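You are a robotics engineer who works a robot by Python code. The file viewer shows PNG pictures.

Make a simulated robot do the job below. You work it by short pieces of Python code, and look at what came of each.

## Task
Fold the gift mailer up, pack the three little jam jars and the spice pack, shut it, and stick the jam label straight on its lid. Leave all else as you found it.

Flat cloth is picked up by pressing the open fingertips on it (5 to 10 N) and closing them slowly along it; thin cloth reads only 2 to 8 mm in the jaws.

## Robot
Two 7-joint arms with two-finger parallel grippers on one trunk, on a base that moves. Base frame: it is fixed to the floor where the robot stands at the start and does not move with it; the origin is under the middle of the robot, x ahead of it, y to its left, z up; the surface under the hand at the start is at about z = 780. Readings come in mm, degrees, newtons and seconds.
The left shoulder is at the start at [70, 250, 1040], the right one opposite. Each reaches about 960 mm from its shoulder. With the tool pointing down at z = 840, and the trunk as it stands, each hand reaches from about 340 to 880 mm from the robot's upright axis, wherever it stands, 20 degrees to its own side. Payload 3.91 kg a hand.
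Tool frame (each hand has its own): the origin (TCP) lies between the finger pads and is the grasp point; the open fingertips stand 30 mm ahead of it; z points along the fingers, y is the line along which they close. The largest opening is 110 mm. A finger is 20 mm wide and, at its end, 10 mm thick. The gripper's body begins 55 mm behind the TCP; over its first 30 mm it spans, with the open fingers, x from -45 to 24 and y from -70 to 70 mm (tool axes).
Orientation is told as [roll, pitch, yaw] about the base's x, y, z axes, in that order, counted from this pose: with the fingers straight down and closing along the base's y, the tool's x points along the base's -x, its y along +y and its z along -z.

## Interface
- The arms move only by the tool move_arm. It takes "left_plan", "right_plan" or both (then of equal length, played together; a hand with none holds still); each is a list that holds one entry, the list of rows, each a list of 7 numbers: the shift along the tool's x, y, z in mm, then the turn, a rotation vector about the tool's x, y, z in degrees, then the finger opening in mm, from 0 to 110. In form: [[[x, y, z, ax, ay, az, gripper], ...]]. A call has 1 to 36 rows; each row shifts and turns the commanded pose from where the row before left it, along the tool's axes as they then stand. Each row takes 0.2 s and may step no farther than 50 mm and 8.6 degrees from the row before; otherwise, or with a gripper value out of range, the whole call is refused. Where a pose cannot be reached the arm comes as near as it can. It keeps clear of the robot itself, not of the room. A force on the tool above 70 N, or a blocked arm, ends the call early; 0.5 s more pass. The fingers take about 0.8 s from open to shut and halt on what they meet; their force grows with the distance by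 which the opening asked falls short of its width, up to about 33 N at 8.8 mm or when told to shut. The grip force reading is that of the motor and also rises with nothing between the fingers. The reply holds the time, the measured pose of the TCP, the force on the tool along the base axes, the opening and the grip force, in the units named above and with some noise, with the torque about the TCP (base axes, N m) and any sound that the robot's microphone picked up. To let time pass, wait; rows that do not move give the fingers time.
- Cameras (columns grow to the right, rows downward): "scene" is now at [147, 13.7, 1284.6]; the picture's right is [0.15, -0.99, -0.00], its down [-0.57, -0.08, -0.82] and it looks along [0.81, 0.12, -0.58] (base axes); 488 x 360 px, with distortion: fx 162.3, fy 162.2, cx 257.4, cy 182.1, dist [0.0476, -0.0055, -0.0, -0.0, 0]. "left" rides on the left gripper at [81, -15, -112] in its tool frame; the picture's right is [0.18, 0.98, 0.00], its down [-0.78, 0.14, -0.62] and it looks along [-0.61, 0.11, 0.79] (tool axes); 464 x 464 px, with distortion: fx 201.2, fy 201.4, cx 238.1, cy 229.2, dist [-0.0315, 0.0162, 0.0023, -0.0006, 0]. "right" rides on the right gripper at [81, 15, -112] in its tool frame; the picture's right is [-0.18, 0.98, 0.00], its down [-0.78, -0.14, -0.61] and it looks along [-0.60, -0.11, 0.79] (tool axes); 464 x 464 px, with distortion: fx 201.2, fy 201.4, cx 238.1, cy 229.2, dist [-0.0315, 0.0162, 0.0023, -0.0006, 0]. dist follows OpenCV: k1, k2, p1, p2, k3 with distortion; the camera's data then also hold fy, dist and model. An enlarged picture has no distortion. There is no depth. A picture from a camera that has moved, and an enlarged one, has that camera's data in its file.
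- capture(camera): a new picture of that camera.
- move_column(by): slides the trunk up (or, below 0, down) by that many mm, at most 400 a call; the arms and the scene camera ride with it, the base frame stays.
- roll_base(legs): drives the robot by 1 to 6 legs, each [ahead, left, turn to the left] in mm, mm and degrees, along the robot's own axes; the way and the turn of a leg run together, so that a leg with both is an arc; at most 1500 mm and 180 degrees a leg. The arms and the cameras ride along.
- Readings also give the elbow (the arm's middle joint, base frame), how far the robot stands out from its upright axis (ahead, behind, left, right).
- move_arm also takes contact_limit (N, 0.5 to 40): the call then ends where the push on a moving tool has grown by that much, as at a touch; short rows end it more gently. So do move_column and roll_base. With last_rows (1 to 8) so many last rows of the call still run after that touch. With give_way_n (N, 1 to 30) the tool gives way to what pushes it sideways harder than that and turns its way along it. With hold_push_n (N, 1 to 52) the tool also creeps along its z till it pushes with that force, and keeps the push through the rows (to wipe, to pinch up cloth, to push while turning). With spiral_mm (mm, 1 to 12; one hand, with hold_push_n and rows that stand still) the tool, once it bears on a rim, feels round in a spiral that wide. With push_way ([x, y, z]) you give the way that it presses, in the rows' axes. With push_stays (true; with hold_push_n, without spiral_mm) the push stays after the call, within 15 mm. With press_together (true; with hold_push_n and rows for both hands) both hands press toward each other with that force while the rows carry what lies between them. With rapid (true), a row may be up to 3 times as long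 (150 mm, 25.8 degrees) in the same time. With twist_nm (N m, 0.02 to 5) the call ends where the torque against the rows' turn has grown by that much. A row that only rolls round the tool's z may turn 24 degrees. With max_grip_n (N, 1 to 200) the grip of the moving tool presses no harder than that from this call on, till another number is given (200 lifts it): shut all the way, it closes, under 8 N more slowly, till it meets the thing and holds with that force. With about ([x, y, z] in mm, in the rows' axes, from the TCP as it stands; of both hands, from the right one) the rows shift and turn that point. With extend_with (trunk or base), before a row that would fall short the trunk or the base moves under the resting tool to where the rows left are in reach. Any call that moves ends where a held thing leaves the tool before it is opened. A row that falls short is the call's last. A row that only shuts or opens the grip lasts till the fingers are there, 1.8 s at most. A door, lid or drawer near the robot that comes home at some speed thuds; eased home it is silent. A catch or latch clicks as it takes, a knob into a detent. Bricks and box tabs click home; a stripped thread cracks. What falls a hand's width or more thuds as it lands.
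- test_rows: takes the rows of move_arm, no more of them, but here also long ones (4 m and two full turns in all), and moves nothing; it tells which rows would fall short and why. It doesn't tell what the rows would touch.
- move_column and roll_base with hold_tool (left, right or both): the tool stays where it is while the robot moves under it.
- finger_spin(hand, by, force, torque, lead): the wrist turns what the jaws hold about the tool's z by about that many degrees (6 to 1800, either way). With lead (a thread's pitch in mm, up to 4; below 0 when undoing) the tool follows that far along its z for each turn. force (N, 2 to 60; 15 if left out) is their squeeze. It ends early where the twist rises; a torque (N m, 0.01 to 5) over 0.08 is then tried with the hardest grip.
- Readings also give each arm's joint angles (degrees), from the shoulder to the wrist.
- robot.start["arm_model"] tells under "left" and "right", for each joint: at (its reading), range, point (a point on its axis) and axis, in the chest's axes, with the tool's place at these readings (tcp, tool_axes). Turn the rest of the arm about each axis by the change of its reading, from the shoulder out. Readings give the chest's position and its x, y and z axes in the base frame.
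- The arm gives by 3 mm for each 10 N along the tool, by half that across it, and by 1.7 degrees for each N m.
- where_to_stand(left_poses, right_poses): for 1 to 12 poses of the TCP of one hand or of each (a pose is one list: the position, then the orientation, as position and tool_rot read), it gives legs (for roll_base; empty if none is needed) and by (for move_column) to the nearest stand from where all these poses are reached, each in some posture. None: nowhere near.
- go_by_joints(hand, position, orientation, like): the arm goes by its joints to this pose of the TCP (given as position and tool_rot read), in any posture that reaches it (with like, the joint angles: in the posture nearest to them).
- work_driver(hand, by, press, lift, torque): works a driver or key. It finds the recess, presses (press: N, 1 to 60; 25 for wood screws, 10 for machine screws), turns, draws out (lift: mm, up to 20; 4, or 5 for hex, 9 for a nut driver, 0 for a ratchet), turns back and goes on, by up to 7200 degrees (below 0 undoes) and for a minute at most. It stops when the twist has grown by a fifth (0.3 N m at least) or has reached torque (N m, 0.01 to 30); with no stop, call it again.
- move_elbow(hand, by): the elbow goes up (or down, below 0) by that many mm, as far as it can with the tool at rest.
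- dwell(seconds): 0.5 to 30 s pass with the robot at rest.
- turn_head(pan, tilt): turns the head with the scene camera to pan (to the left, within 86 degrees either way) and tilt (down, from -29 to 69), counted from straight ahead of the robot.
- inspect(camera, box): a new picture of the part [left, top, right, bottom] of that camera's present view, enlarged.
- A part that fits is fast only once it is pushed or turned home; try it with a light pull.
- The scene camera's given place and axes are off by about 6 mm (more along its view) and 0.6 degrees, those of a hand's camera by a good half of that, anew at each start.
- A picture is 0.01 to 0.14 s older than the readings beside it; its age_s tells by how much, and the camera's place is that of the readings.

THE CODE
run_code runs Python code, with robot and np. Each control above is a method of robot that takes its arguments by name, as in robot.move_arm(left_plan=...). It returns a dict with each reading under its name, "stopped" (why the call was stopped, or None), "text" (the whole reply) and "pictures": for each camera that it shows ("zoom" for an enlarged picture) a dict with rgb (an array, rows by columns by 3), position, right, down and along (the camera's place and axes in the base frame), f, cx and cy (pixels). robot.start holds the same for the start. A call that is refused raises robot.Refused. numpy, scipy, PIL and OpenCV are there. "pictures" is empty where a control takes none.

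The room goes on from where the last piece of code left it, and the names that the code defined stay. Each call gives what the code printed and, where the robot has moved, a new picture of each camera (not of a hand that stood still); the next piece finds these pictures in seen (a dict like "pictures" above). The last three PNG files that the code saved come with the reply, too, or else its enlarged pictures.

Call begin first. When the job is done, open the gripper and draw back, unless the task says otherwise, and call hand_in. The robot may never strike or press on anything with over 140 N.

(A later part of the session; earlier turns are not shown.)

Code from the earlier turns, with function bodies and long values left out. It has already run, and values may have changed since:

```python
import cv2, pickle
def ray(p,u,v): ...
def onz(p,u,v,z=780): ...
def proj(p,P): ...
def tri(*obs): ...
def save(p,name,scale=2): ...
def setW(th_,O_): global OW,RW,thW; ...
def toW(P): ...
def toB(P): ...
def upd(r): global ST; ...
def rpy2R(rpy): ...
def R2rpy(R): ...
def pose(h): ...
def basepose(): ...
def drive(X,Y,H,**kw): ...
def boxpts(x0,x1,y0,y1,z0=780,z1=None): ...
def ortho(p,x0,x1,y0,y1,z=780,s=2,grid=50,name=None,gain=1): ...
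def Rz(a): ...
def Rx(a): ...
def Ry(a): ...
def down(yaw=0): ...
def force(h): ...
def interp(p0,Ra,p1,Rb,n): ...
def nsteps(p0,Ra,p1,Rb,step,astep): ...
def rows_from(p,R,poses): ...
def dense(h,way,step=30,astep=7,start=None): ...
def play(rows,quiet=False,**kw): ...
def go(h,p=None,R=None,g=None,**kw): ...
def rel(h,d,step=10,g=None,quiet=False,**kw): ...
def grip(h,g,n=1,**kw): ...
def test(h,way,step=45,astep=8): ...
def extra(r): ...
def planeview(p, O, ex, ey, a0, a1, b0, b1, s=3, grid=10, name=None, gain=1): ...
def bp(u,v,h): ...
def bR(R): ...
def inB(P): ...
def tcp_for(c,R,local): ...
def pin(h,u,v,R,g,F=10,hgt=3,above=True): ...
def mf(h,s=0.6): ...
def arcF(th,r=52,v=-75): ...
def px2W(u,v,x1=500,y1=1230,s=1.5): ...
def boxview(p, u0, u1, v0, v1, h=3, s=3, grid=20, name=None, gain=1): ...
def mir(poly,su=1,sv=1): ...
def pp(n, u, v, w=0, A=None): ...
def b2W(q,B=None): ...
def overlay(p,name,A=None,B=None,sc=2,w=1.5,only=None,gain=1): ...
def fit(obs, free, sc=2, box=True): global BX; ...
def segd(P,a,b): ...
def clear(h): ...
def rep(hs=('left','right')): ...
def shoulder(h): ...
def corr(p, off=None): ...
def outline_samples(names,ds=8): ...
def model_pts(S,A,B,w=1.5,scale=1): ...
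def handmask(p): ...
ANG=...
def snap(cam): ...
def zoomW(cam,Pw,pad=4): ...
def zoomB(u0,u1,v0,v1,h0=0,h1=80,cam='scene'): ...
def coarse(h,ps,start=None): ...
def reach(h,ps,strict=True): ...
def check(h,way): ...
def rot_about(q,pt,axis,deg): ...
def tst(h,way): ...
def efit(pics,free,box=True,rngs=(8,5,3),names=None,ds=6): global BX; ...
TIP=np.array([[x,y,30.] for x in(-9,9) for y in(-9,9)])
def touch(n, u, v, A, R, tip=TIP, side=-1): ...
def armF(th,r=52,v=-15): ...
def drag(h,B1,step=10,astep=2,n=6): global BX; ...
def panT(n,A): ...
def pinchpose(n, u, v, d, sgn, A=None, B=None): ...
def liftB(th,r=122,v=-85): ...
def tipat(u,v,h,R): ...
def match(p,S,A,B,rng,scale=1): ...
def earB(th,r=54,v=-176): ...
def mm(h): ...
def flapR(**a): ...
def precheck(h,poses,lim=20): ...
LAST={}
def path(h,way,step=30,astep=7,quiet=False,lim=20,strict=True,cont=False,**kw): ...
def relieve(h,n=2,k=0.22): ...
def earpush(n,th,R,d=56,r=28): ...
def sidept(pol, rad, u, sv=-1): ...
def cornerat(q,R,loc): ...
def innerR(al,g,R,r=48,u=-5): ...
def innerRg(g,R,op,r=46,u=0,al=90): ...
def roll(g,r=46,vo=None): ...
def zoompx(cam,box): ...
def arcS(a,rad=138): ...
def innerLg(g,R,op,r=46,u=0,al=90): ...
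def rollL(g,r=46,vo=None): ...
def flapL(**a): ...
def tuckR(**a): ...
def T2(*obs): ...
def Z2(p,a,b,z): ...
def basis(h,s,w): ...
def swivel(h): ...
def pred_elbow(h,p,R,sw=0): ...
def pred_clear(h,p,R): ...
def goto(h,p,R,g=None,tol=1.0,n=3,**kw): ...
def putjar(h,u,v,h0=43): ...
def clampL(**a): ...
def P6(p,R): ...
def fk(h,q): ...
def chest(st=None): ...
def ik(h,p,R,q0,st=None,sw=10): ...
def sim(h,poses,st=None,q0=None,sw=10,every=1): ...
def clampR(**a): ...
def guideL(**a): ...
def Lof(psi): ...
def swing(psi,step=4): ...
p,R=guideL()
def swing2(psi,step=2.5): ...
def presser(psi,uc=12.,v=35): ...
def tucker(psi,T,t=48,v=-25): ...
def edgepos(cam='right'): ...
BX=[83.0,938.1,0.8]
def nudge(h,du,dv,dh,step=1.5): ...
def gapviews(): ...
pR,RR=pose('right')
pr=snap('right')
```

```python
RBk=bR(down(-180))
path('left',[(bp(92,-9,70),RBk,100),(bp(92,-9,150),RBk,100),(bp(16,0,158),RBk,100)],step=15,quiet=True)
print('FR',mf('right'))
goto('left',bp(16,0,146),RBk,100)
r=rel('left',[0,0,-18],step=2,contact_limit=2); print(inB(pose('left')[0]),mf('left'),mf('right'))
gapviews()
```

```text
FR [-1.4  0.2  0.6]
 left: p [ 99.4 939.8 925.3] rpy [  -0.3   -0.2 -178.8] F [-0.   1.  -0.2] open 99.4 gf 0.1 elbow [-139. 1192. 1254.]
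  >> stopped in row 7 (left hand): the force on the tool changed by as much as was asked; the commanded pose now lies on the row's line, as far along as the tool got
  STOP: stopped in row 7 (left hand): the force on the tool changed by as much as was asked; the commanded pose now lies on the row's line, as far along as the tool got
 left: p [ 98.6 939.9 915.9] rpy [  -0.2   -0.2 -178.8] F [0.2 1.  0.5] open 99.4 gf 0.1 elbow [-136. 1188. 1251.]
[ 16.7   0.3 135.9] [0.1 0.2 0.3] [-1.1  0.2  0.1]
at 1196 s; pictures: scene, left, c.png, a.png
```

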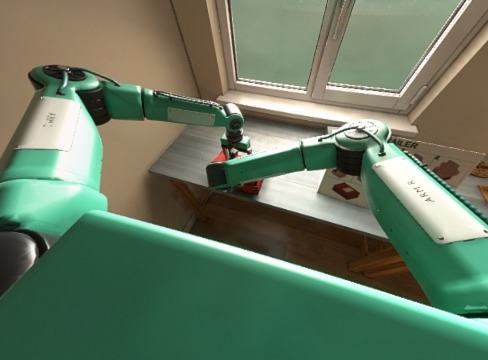

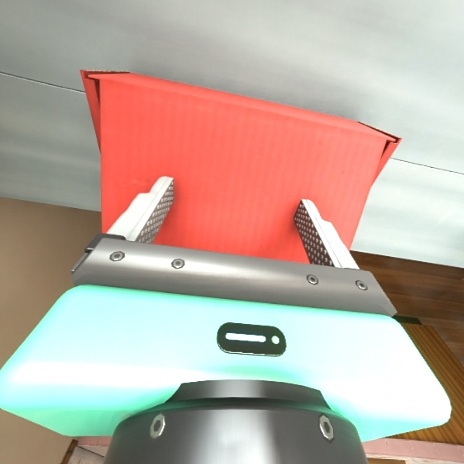

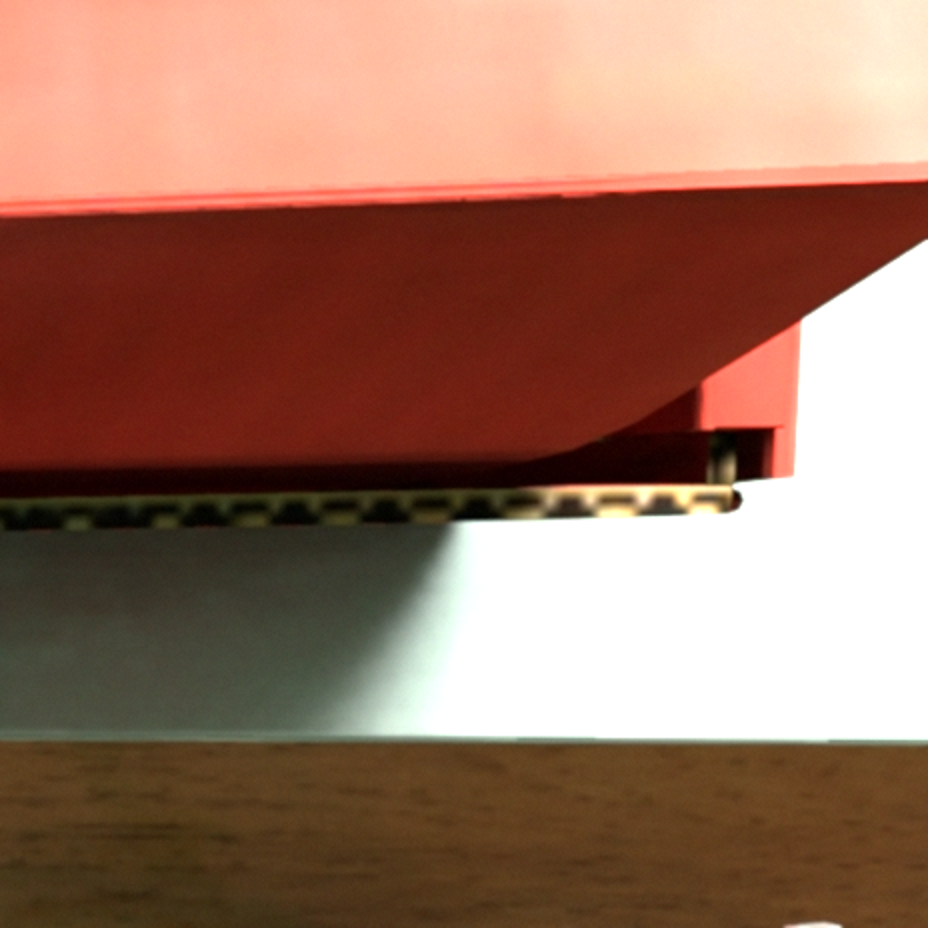

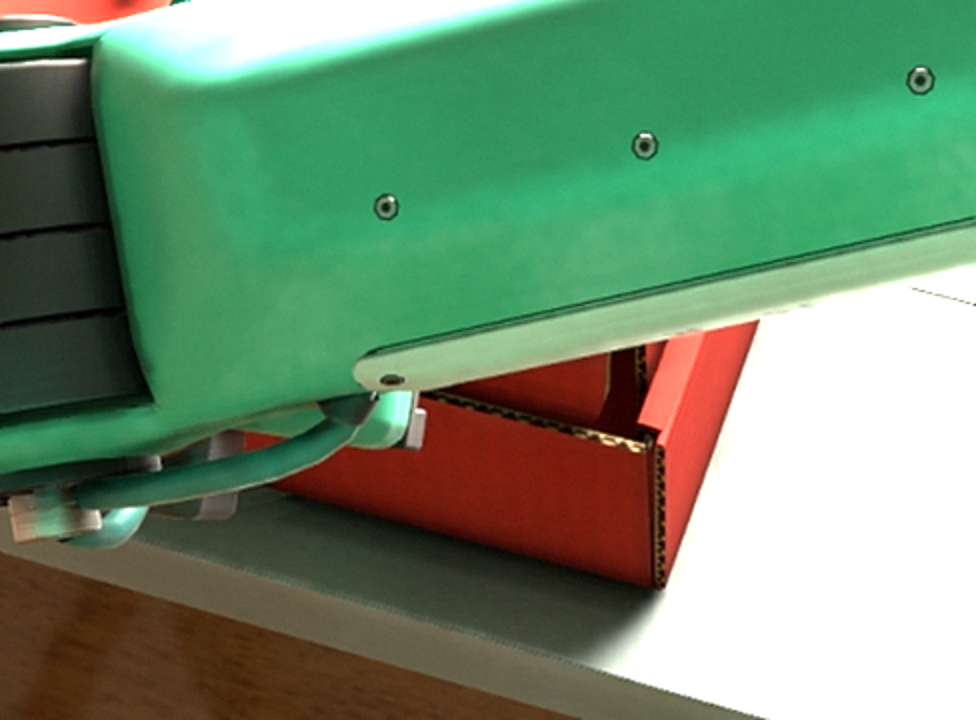

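```python
pR,RR=pose('right')
path('right',[(pR+[-15,0,6],RR,0),(pR+[-70,-30,40],RR,0),(bp(-200,-150,170),bR(Rz(25)@Ry(-50)@down(-180)),0)],step=12,astep=4)
for hh in (130,124,118,113,110):
    r=path('left',[(bp(16,0,hh),RBk,100)],step=2,cont=True,quiet=True)
    print(hh,inB(pose('left')[0]).round(1),mf('left'))
ANG.update(L=88.,T=90.)
pr=snap('right'); overlay(pr,'b.png',only=['L','SR','F'],w=-1.5,gain=1.3)
z=zoomB(-90,90,-130,130,0,100,'right'); save(z,'a.png')
```

```text
right: p [-115.6  784.6  950.8] rpy [  -0.5   50.2 -154.2] F [-0.6  0.7  0.2] open 0.0 gf 10.6 elbow [ -10.  496. 1247.]
130 [ 15.5  -0.1 121.7] [-0.7 -0.6  4.1]
124 [ 15.7  -0.2 115.6] [-0.9 -0.4  3.6]
118 [ 15.8  -0.  109. ] [-1.5 -0.4  2.5]
113 [ 16.1   0.3 106.3] [-1.8 -0.   6.7]
110 [ 16.1   0.3 106.2] [-1.4 -1.5 11.1]
at 1207 s; pictures: scene, right, left, b.png, a.png
```

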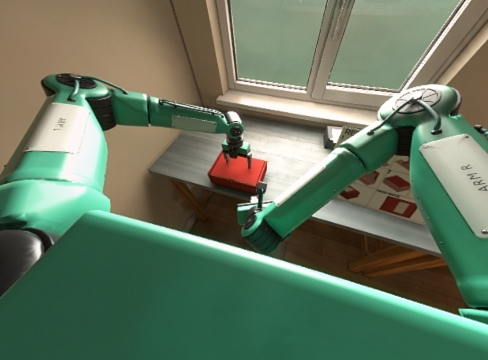

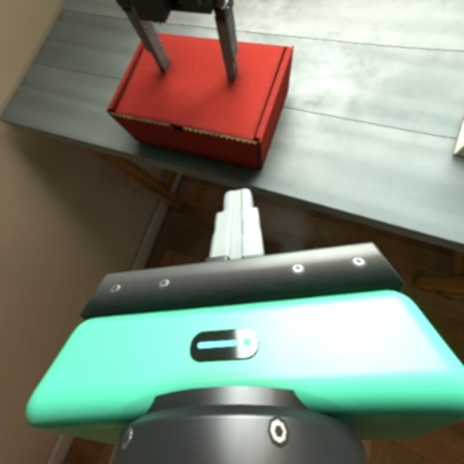

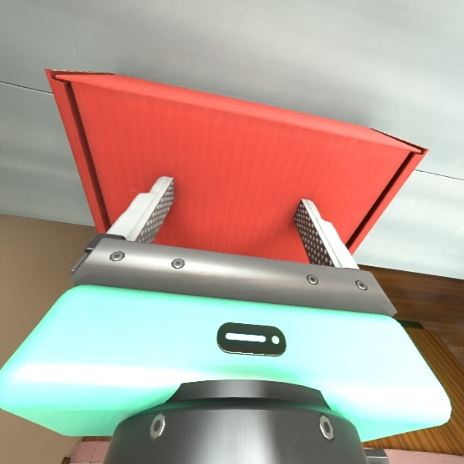

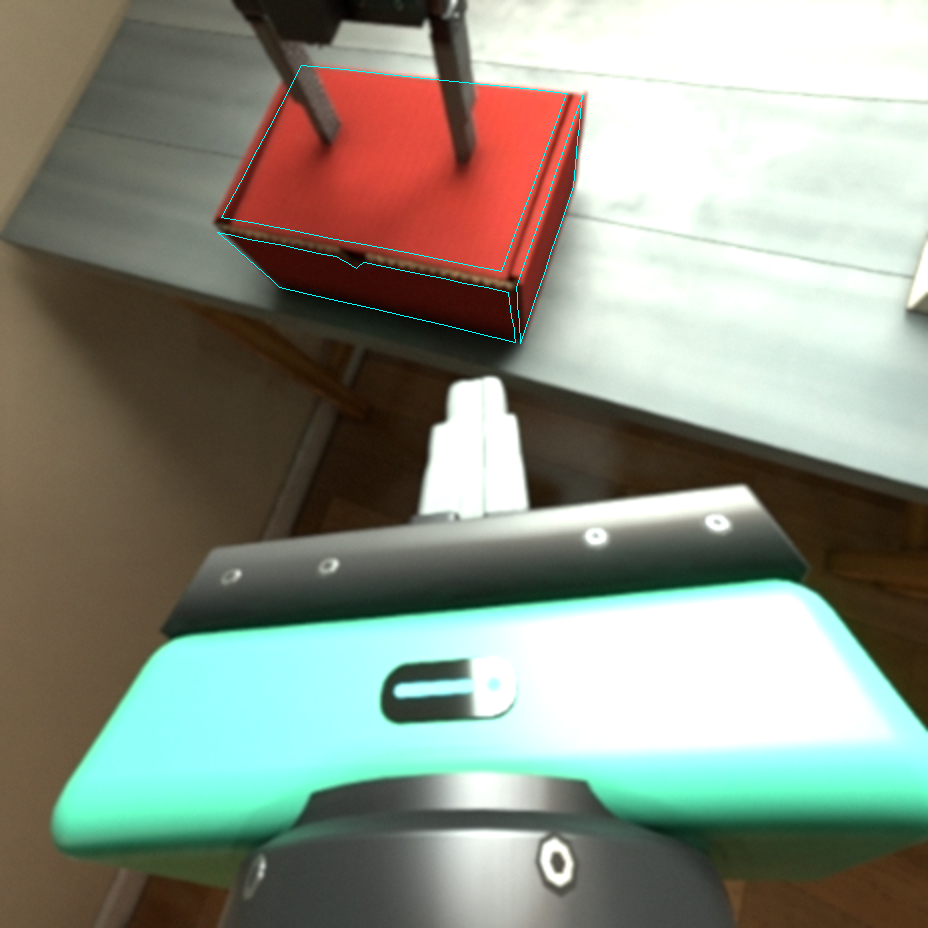

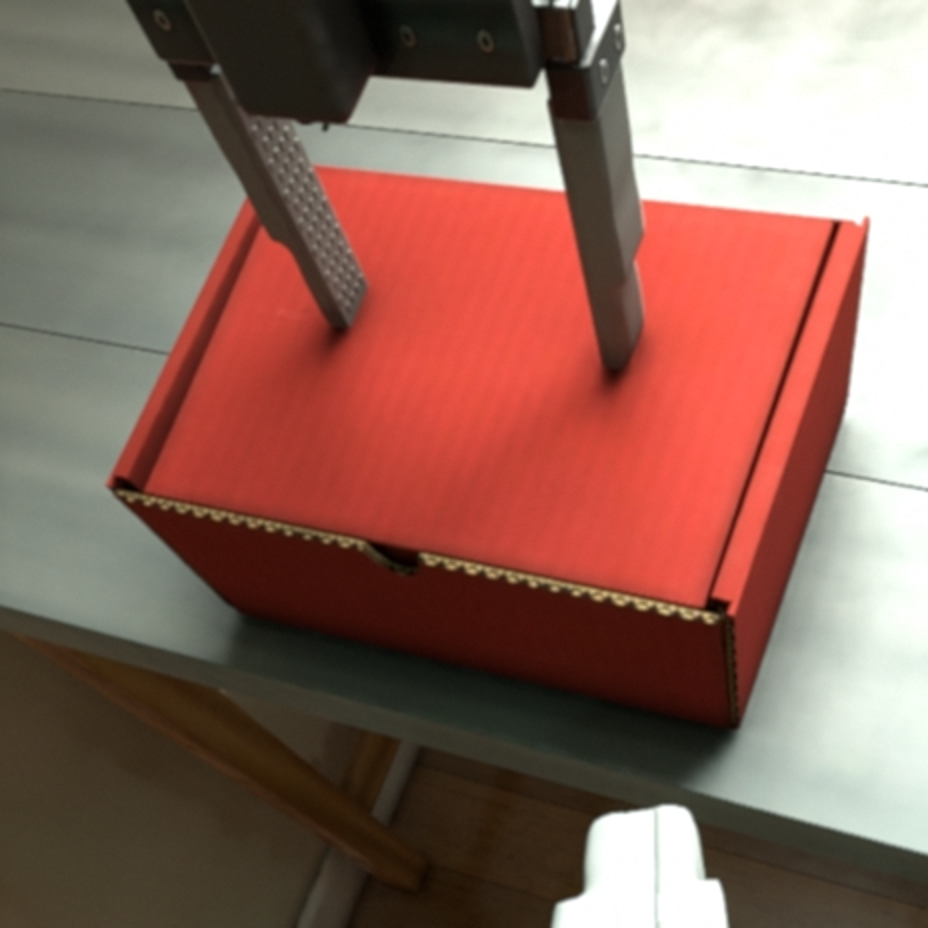

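```python
upd(robot.dwell(seconds=6))
rel('left',[0,0,10],step=1.5,quiet=True); print(inB(pose('left')[0]),mf('left'))
rel('left',[0,0,12],step=2,quiet=True); print(inB(pose('left')[0]),mf('left'))
path('left',[(bp(16,0,200),RBk,100)],step=15)
z=zoomB(-90,90,-130,130,0,100,'right'); save(z,'a.png')
upd(robot.dwell(seconds=10))
z2=zoomB(-90,90,-130,130,0,100,'right'); save(z2,'b.png')
```

```text
[ 16.9   0.  110.6] [ 0.2 -0.1  0.3]
[ 16.6  -0.2 123.4] [-0.1  0.1  0.1]
 left: p [ 99.  939.2 979.9] rpy [   0.1   -0.1 -179.1] F [-0.5 -0.4  0. ] open 99.4 gf 0.1 elbow [-152. 1196. 1275.]
at 1230 s; pictures: scene, left, a.png, b.png
```

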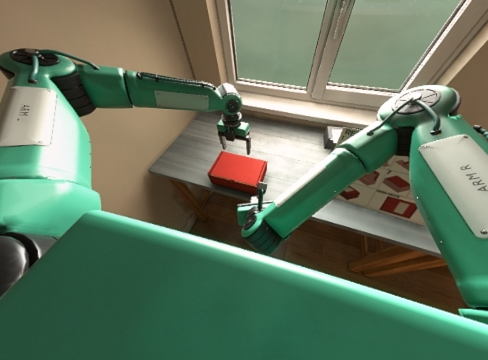

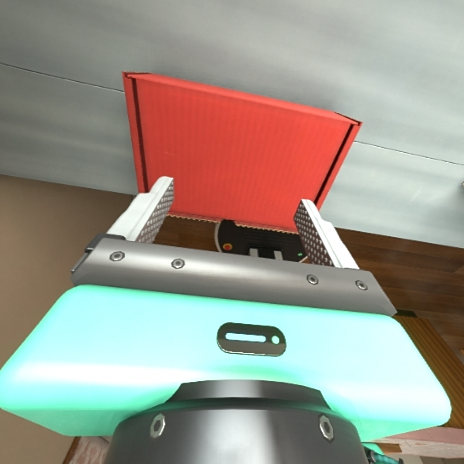

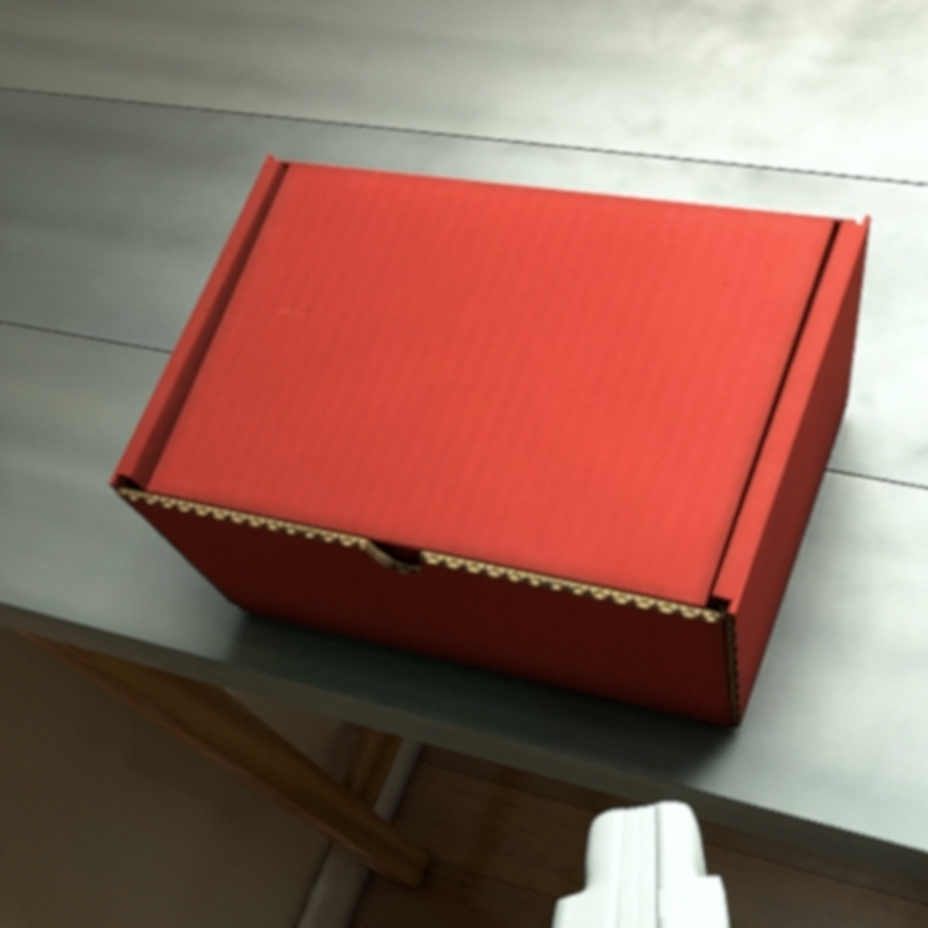

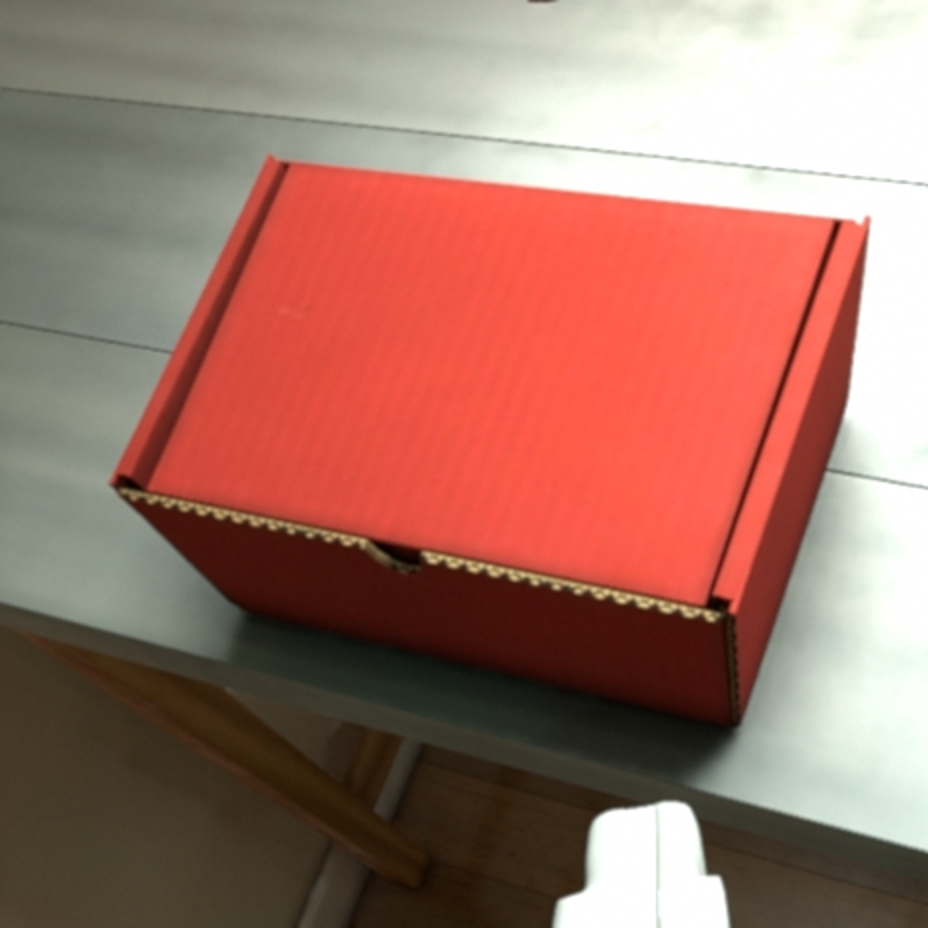

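```python
path('right',[([-130,700,1000],Rz(10)@Ry(-50)@down(-180),30),([-110,420,960],Ry(-55)@down(-180),30)],step=25)
p=snap('right'); save(p,'a.png')
```

```text
Traceback (most recent call last):
  File "code157", line 1, in <module>
    path('right',[([-130,700,1000],Rz(10)@Ry(-50)@down(-180),30),([-110,420,960],Ry(-55)@down(-180),30)],step=25)
    ~~~~^^^^^^^^^^^^^^^^^^^^^^^^^^^^^^^^^^^^^^^^^^^^^^^^^^^^^^^^^^^^^^^^^^^^^^^^^^^^^^^^^^^^^^^^^^^^^^^^^^^^^^^^^
  File "code60", line 5, in path
    ps=dense(h,way,step,astep,start=(p,R)); precheck(h,ps,lim); reach(h,ps,strict)
                                                                ~~~~~^^^^^^^^^^^^^
  File "code28", line 10, in reach
    if strict: raise RuntimeError(r['text'])
               ^^^^^^^^^^^^^^^^^^^^^^^^^^^^^
RuntimeError: right hand would fall short: row 7, 8, 9, 10, 11, 12, 13, 14, 15, 16 (row 7: joint 4 at its end (1 is at the shoulder); short by 18.0 mm and 1.0 degrees; the last pose is in reach with the trunk moved by 100.0 mm; with extend_with the robot looks for a place from which the rows are in reach)
at 1230 s; pictures: scene
```

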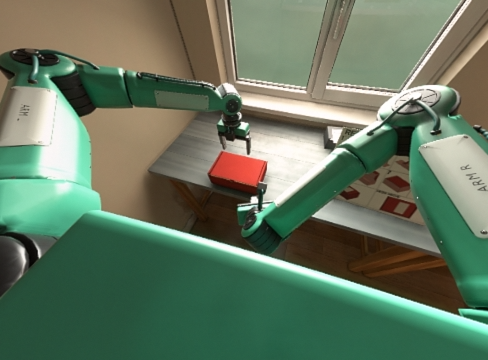

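```python
way=[([-60,720,1040],down(-150),30),([-20,600,1060],down(-70),30),([-20,340,1000],Ry(-10)@down(0),30)]
check('right',way)
path('right',way,step=25)
p=snap('right'); save(np.rot90(p['rgb'],2),'a.png')
z=zoomW('right',[[100,130,780],[100,380,780],[160,130,890],[160,380,890]]); save(np.rot90(z['rgb'],2),'b.png')
z2=zoomW('right',[[100,330,780],[100,560,780],[160,330,890],[160,560,890]]); save(np.rot90(z2['rgb'],2),'c.png')
```

```text
right card 163 wall 640 reach 459 ok
 right: p [ -20.3  341.7 1004.3] rpy [-0.3 -9.9  0.2] F [-0.7 -0.   0.2] open 29.8 gf 0.1 elbow [-262.   40. 1258.]
at 1238 s; pictures: scene, right, a.png, b.png, c.png
```

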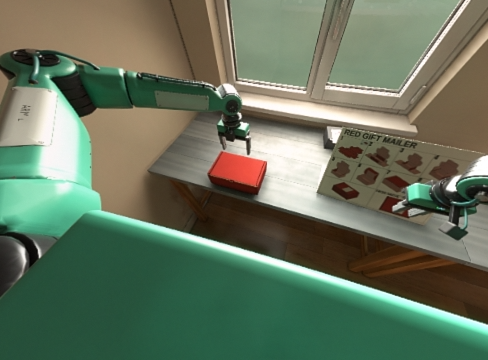

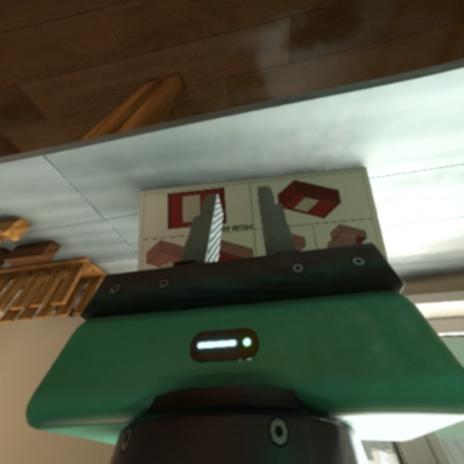

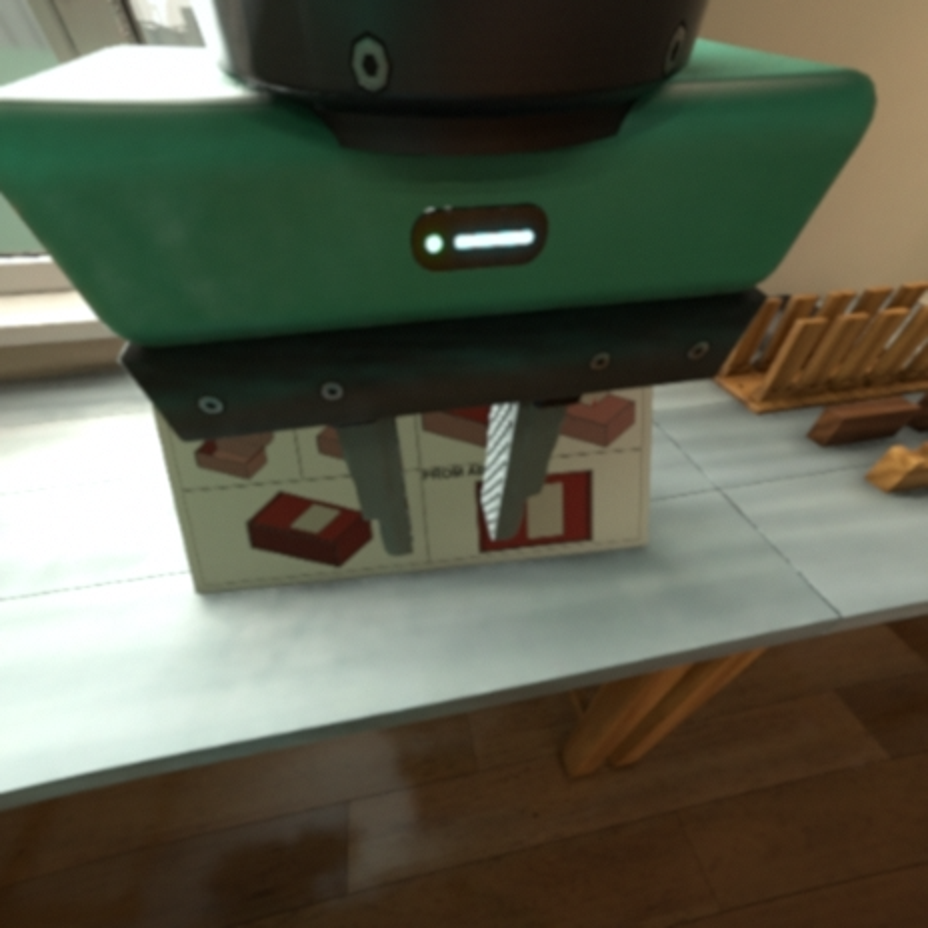

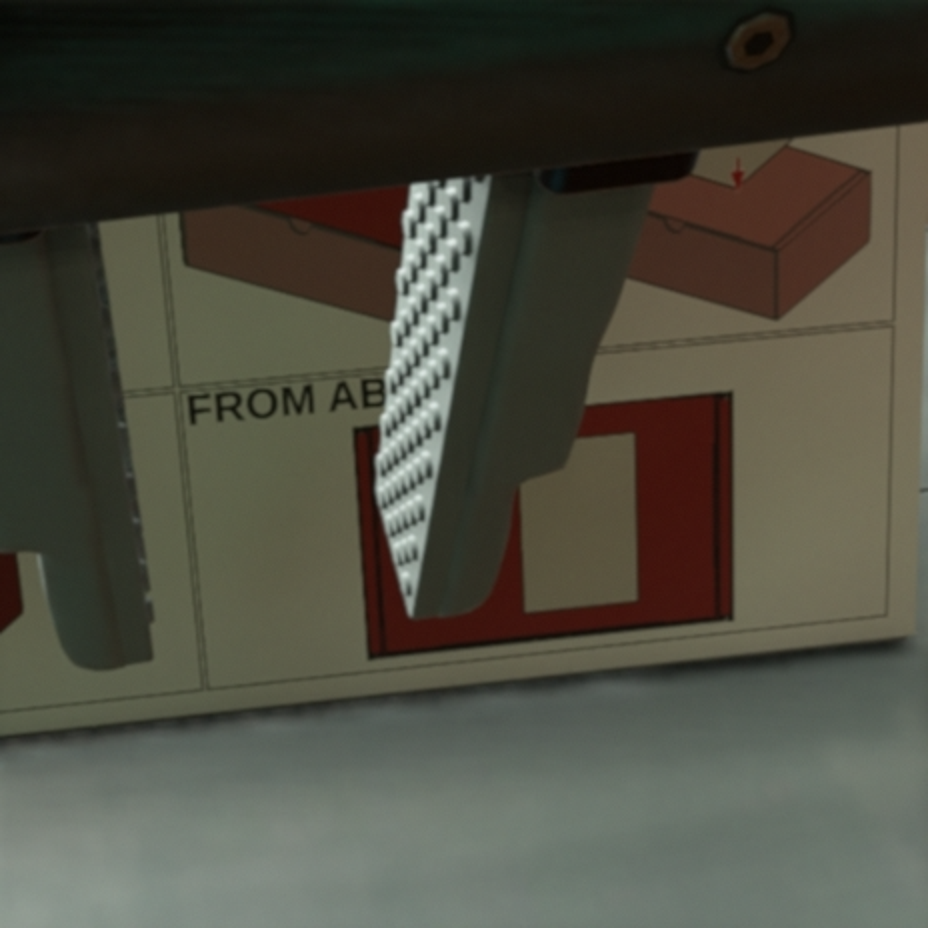

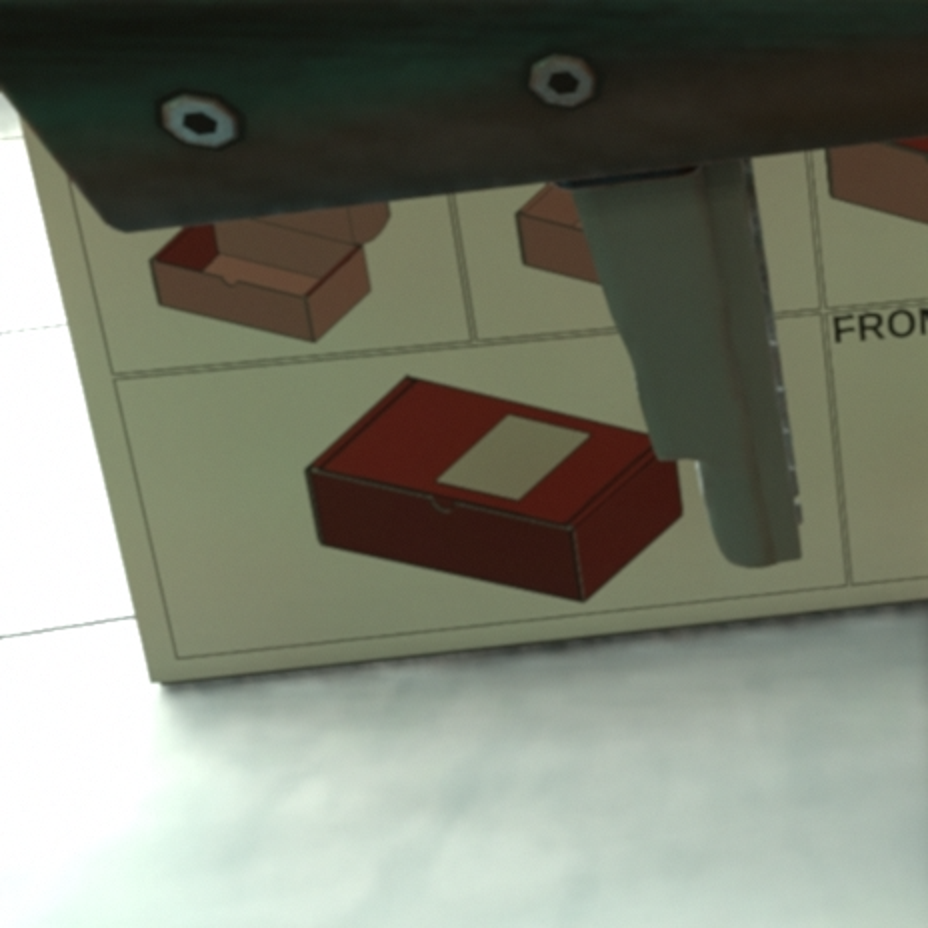

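```python
H=cv2.getPerspectiveTransform(np.float32([[355,429],[732,392],[733,619],[369,659]]),np.float32([[79,121],[79,-121],[-79,-121],[-79,121]]))
print(cv2.perspectiveTransform(np.float32([[[524,612],[638,601],[636,433],[371,427],[715,394]]]),H))
go('right',[-10,300,1000],Ry(-32)@down(0),80)
z=zoomW('right',[[100,150,780],[100,330,780],[150,150,880],[150,330,880]]); save(np.clip(np.rot90(z['rgb'],2)*1.6,0,255),'b.png')
z=zoomW('right',[[130,120,860],[130,250,860],[190,120,950],[190,250,950]]); save(np.clip(np.rot90(z['rgb'],2)*1.6,0,255),'c.png')
```

```text
[[[ -57.8   18.3]
  [ -58.7  -57.3]
  [  57.8  -58.1]
  [  79.3  110.9]
  [  78.8 -109.9]]]
 right: p [-11.  299.  995.8] rpy [  0.  -32.2   0.2] F [ 0.3 -0.  -0.1] open 80.3 gf 0.0 elbow [-345.   20. 1232.]
at 1239 s; pictures: scene, right, b.png, c.png
```

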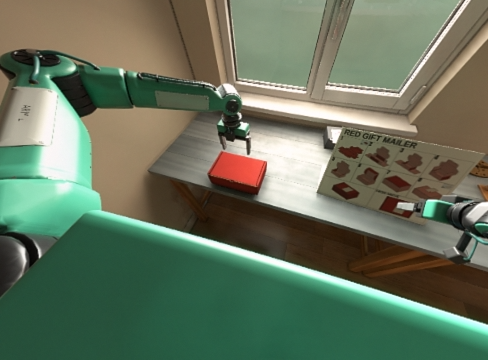

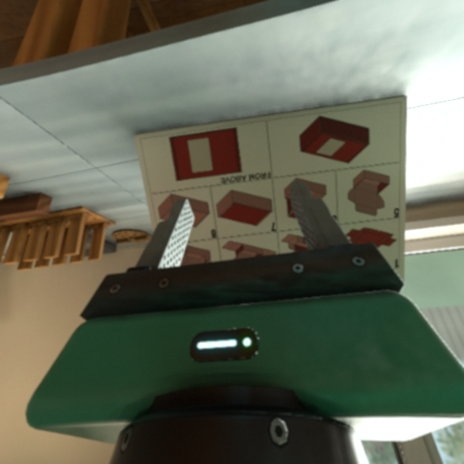

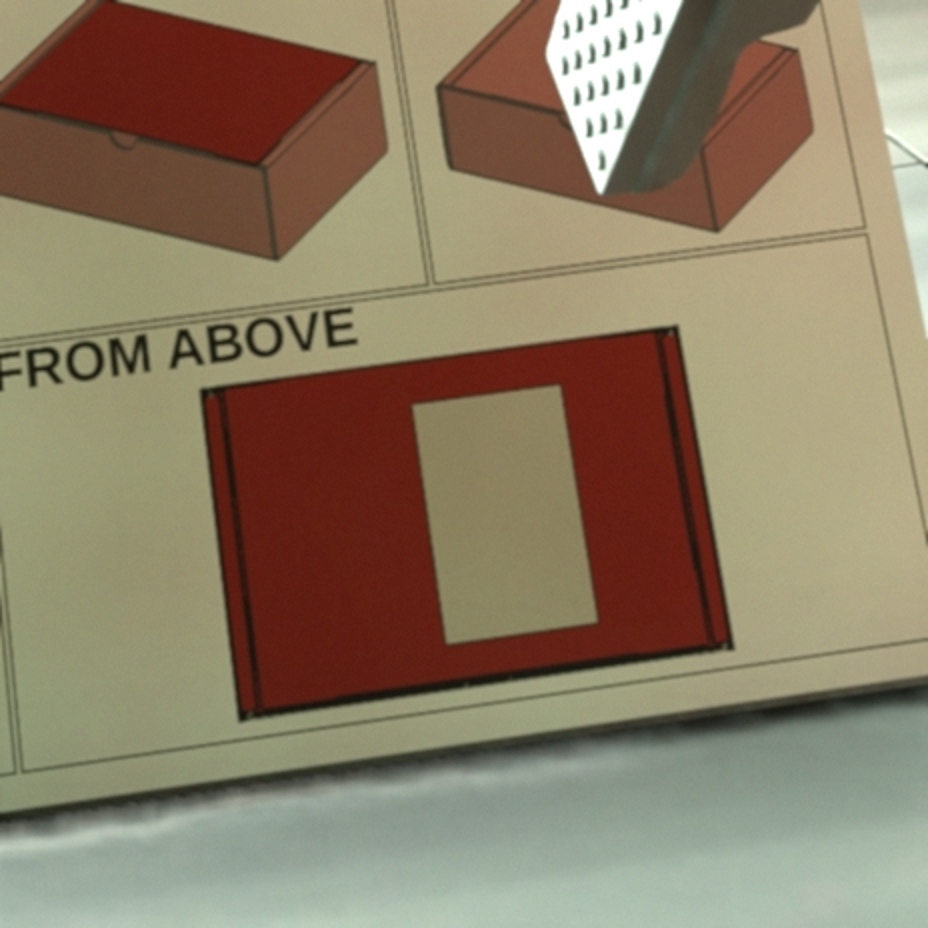

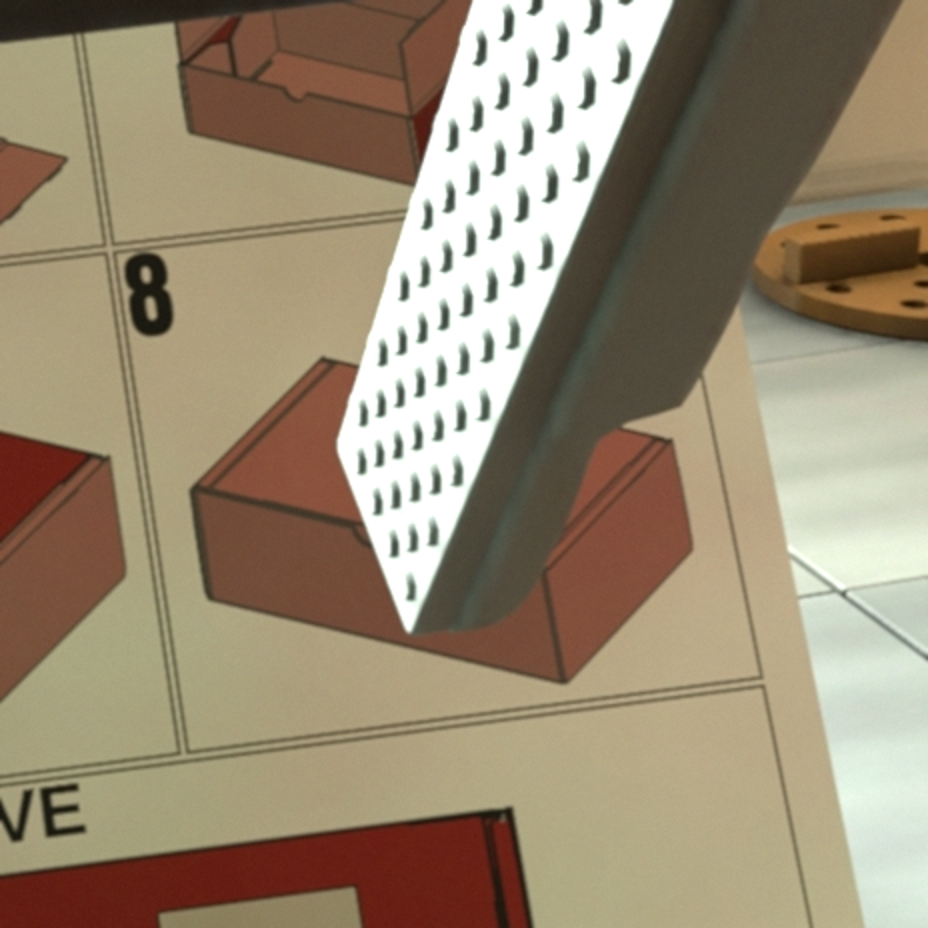

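```python
H=cv2.getPerspectiveTransform(np.float32([[201,390],[678,326],[733,649],[240,720]]),np.float32([[79,121],[79,-121],[-79,-121],[-79,121]]))
print(cv2.perspectiveTransform(np.float32([[[412,405],[561,384],[599,623],[446,645]]]),H))
path('right',[([-60,300,1150],down(0),30),([-20,330,1230],down(0),30)],quiet=True)
path('left',[(bp(30,0,280),down(-120),40),([150,900,1080],down(-90),40)],quiet=True)
rep()
drive(-330,620,0); rep()
way=[([340,760,1020],Rx(-35)@down(-90),40)]
check('left',way); path('left',way)
pl=snap('left'); save(pl,'a.png'); D1=pl
```

```text
[[[ 57.8  17.8]
  [ 58.2 -57.7]
  [-58.1 -58. ]
  [-58.2  17.7]]]
 left: p [ 149.4  899.2 1080. ] rpy [  0.    0.2 -90. ] F [-0.1  0.6  0.1] open 40.5 gf 0.1 elbow [-122. 1151. 1331.]
 right: p [ -18.3  331.5 1230. ] rpy [ 0.3  0.1 -0.1] F [-0.5 -0.7  0.3] open 30.6 gf 0.1 elbow [-250.   55. 1324.]
drive None [-328.9  615.6   -0.2] [705.0, 290.0, 553.0, 694.0]
 left: p [ 318.4  818.9 1078.8] rpy [  0.   -0.2 -93.4] F [ 0.4  0.5 -0.2] open 40.5 gf 0.0 elbow [  60. 1087. 1328.]
 right: p [ 118.9  261.6 1228.5] rpy [ 0.3  0.2 -3.5] F [ 0.6 -0.   0.3] open 30.6 gf 0.1 elbow [-131.   -0. 1318.]
left card 187 wall 234 reach 601 ok
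 left: p [ 339.2  762.3 1021.6] rpy [  0.1 -34.9 -90.1] F [ 0.3  1.  -0.1] open 40.5 gf 0.0 elbow [  58. 1112. 1232.]
at 1250 s; pictures: scene, right, left, a.png
```

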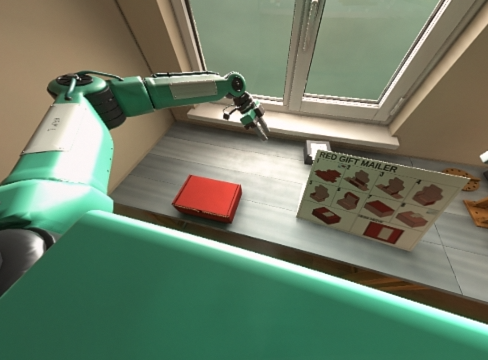

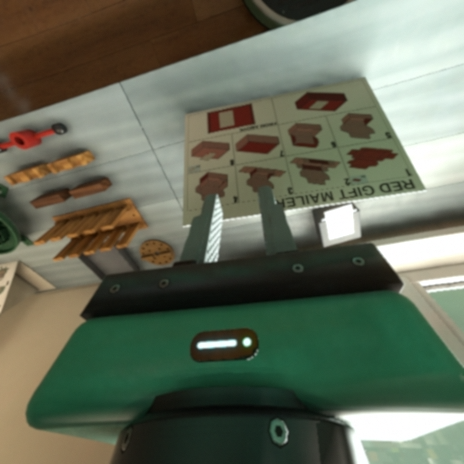

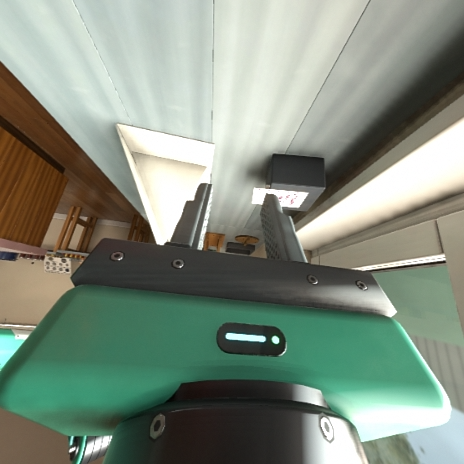

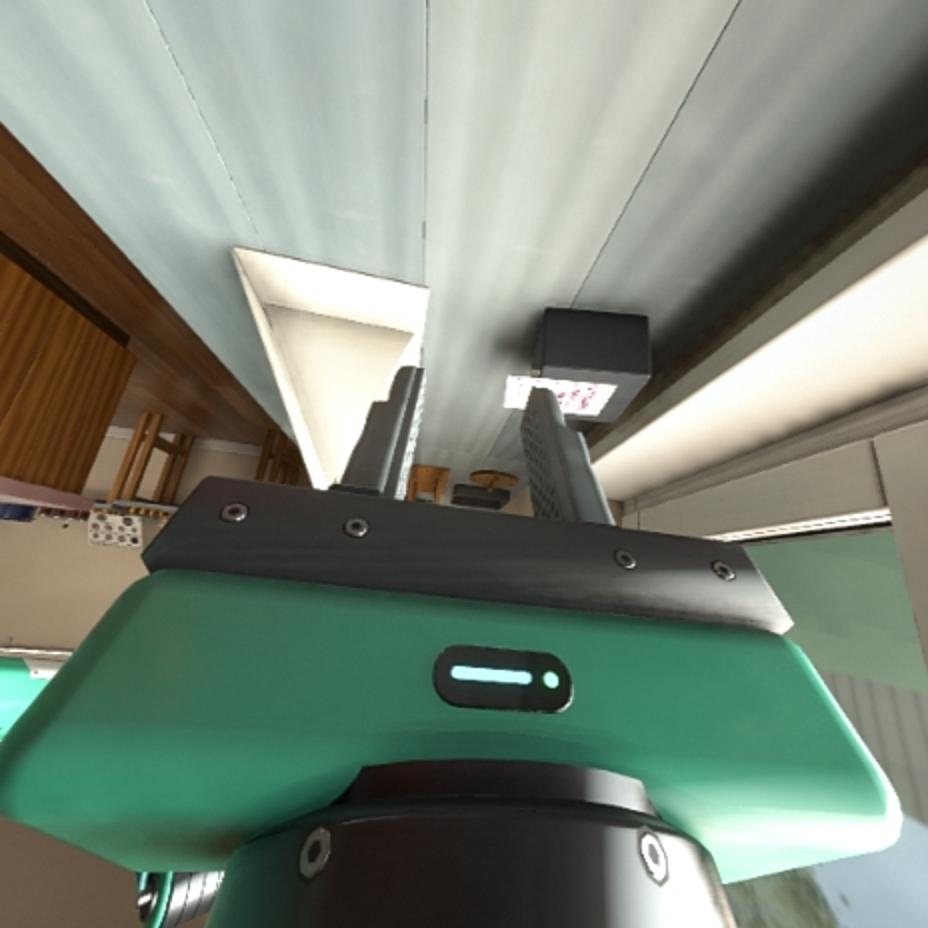

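```python
zc=zoomW('left',[[90,560,780],[290,560,780],[250,560,1060],[290,400,780]]); save(zc,'c.png'); ZC1=zc
go('left',[405,660,885],Rx(-48)@down(-90),100)
pl=snap('left'); save(pl,'a.png'); D2=pl
z=zoomW('left',[[380,530,800],[380,530,880],[470,540,800],[470,540,880]]); save(z,'b.png'); D2z=z
```

```text
left: p [405.3 660.4 884.2] rpy [  0.1 -48.1 -90.1] F [0.8 0.4 0.4] open 99.9 gf 0.0 elbow [  99.  997. 1117.]
at 1252 s; pictures: scene, left, c.png, a.png, b.png
```

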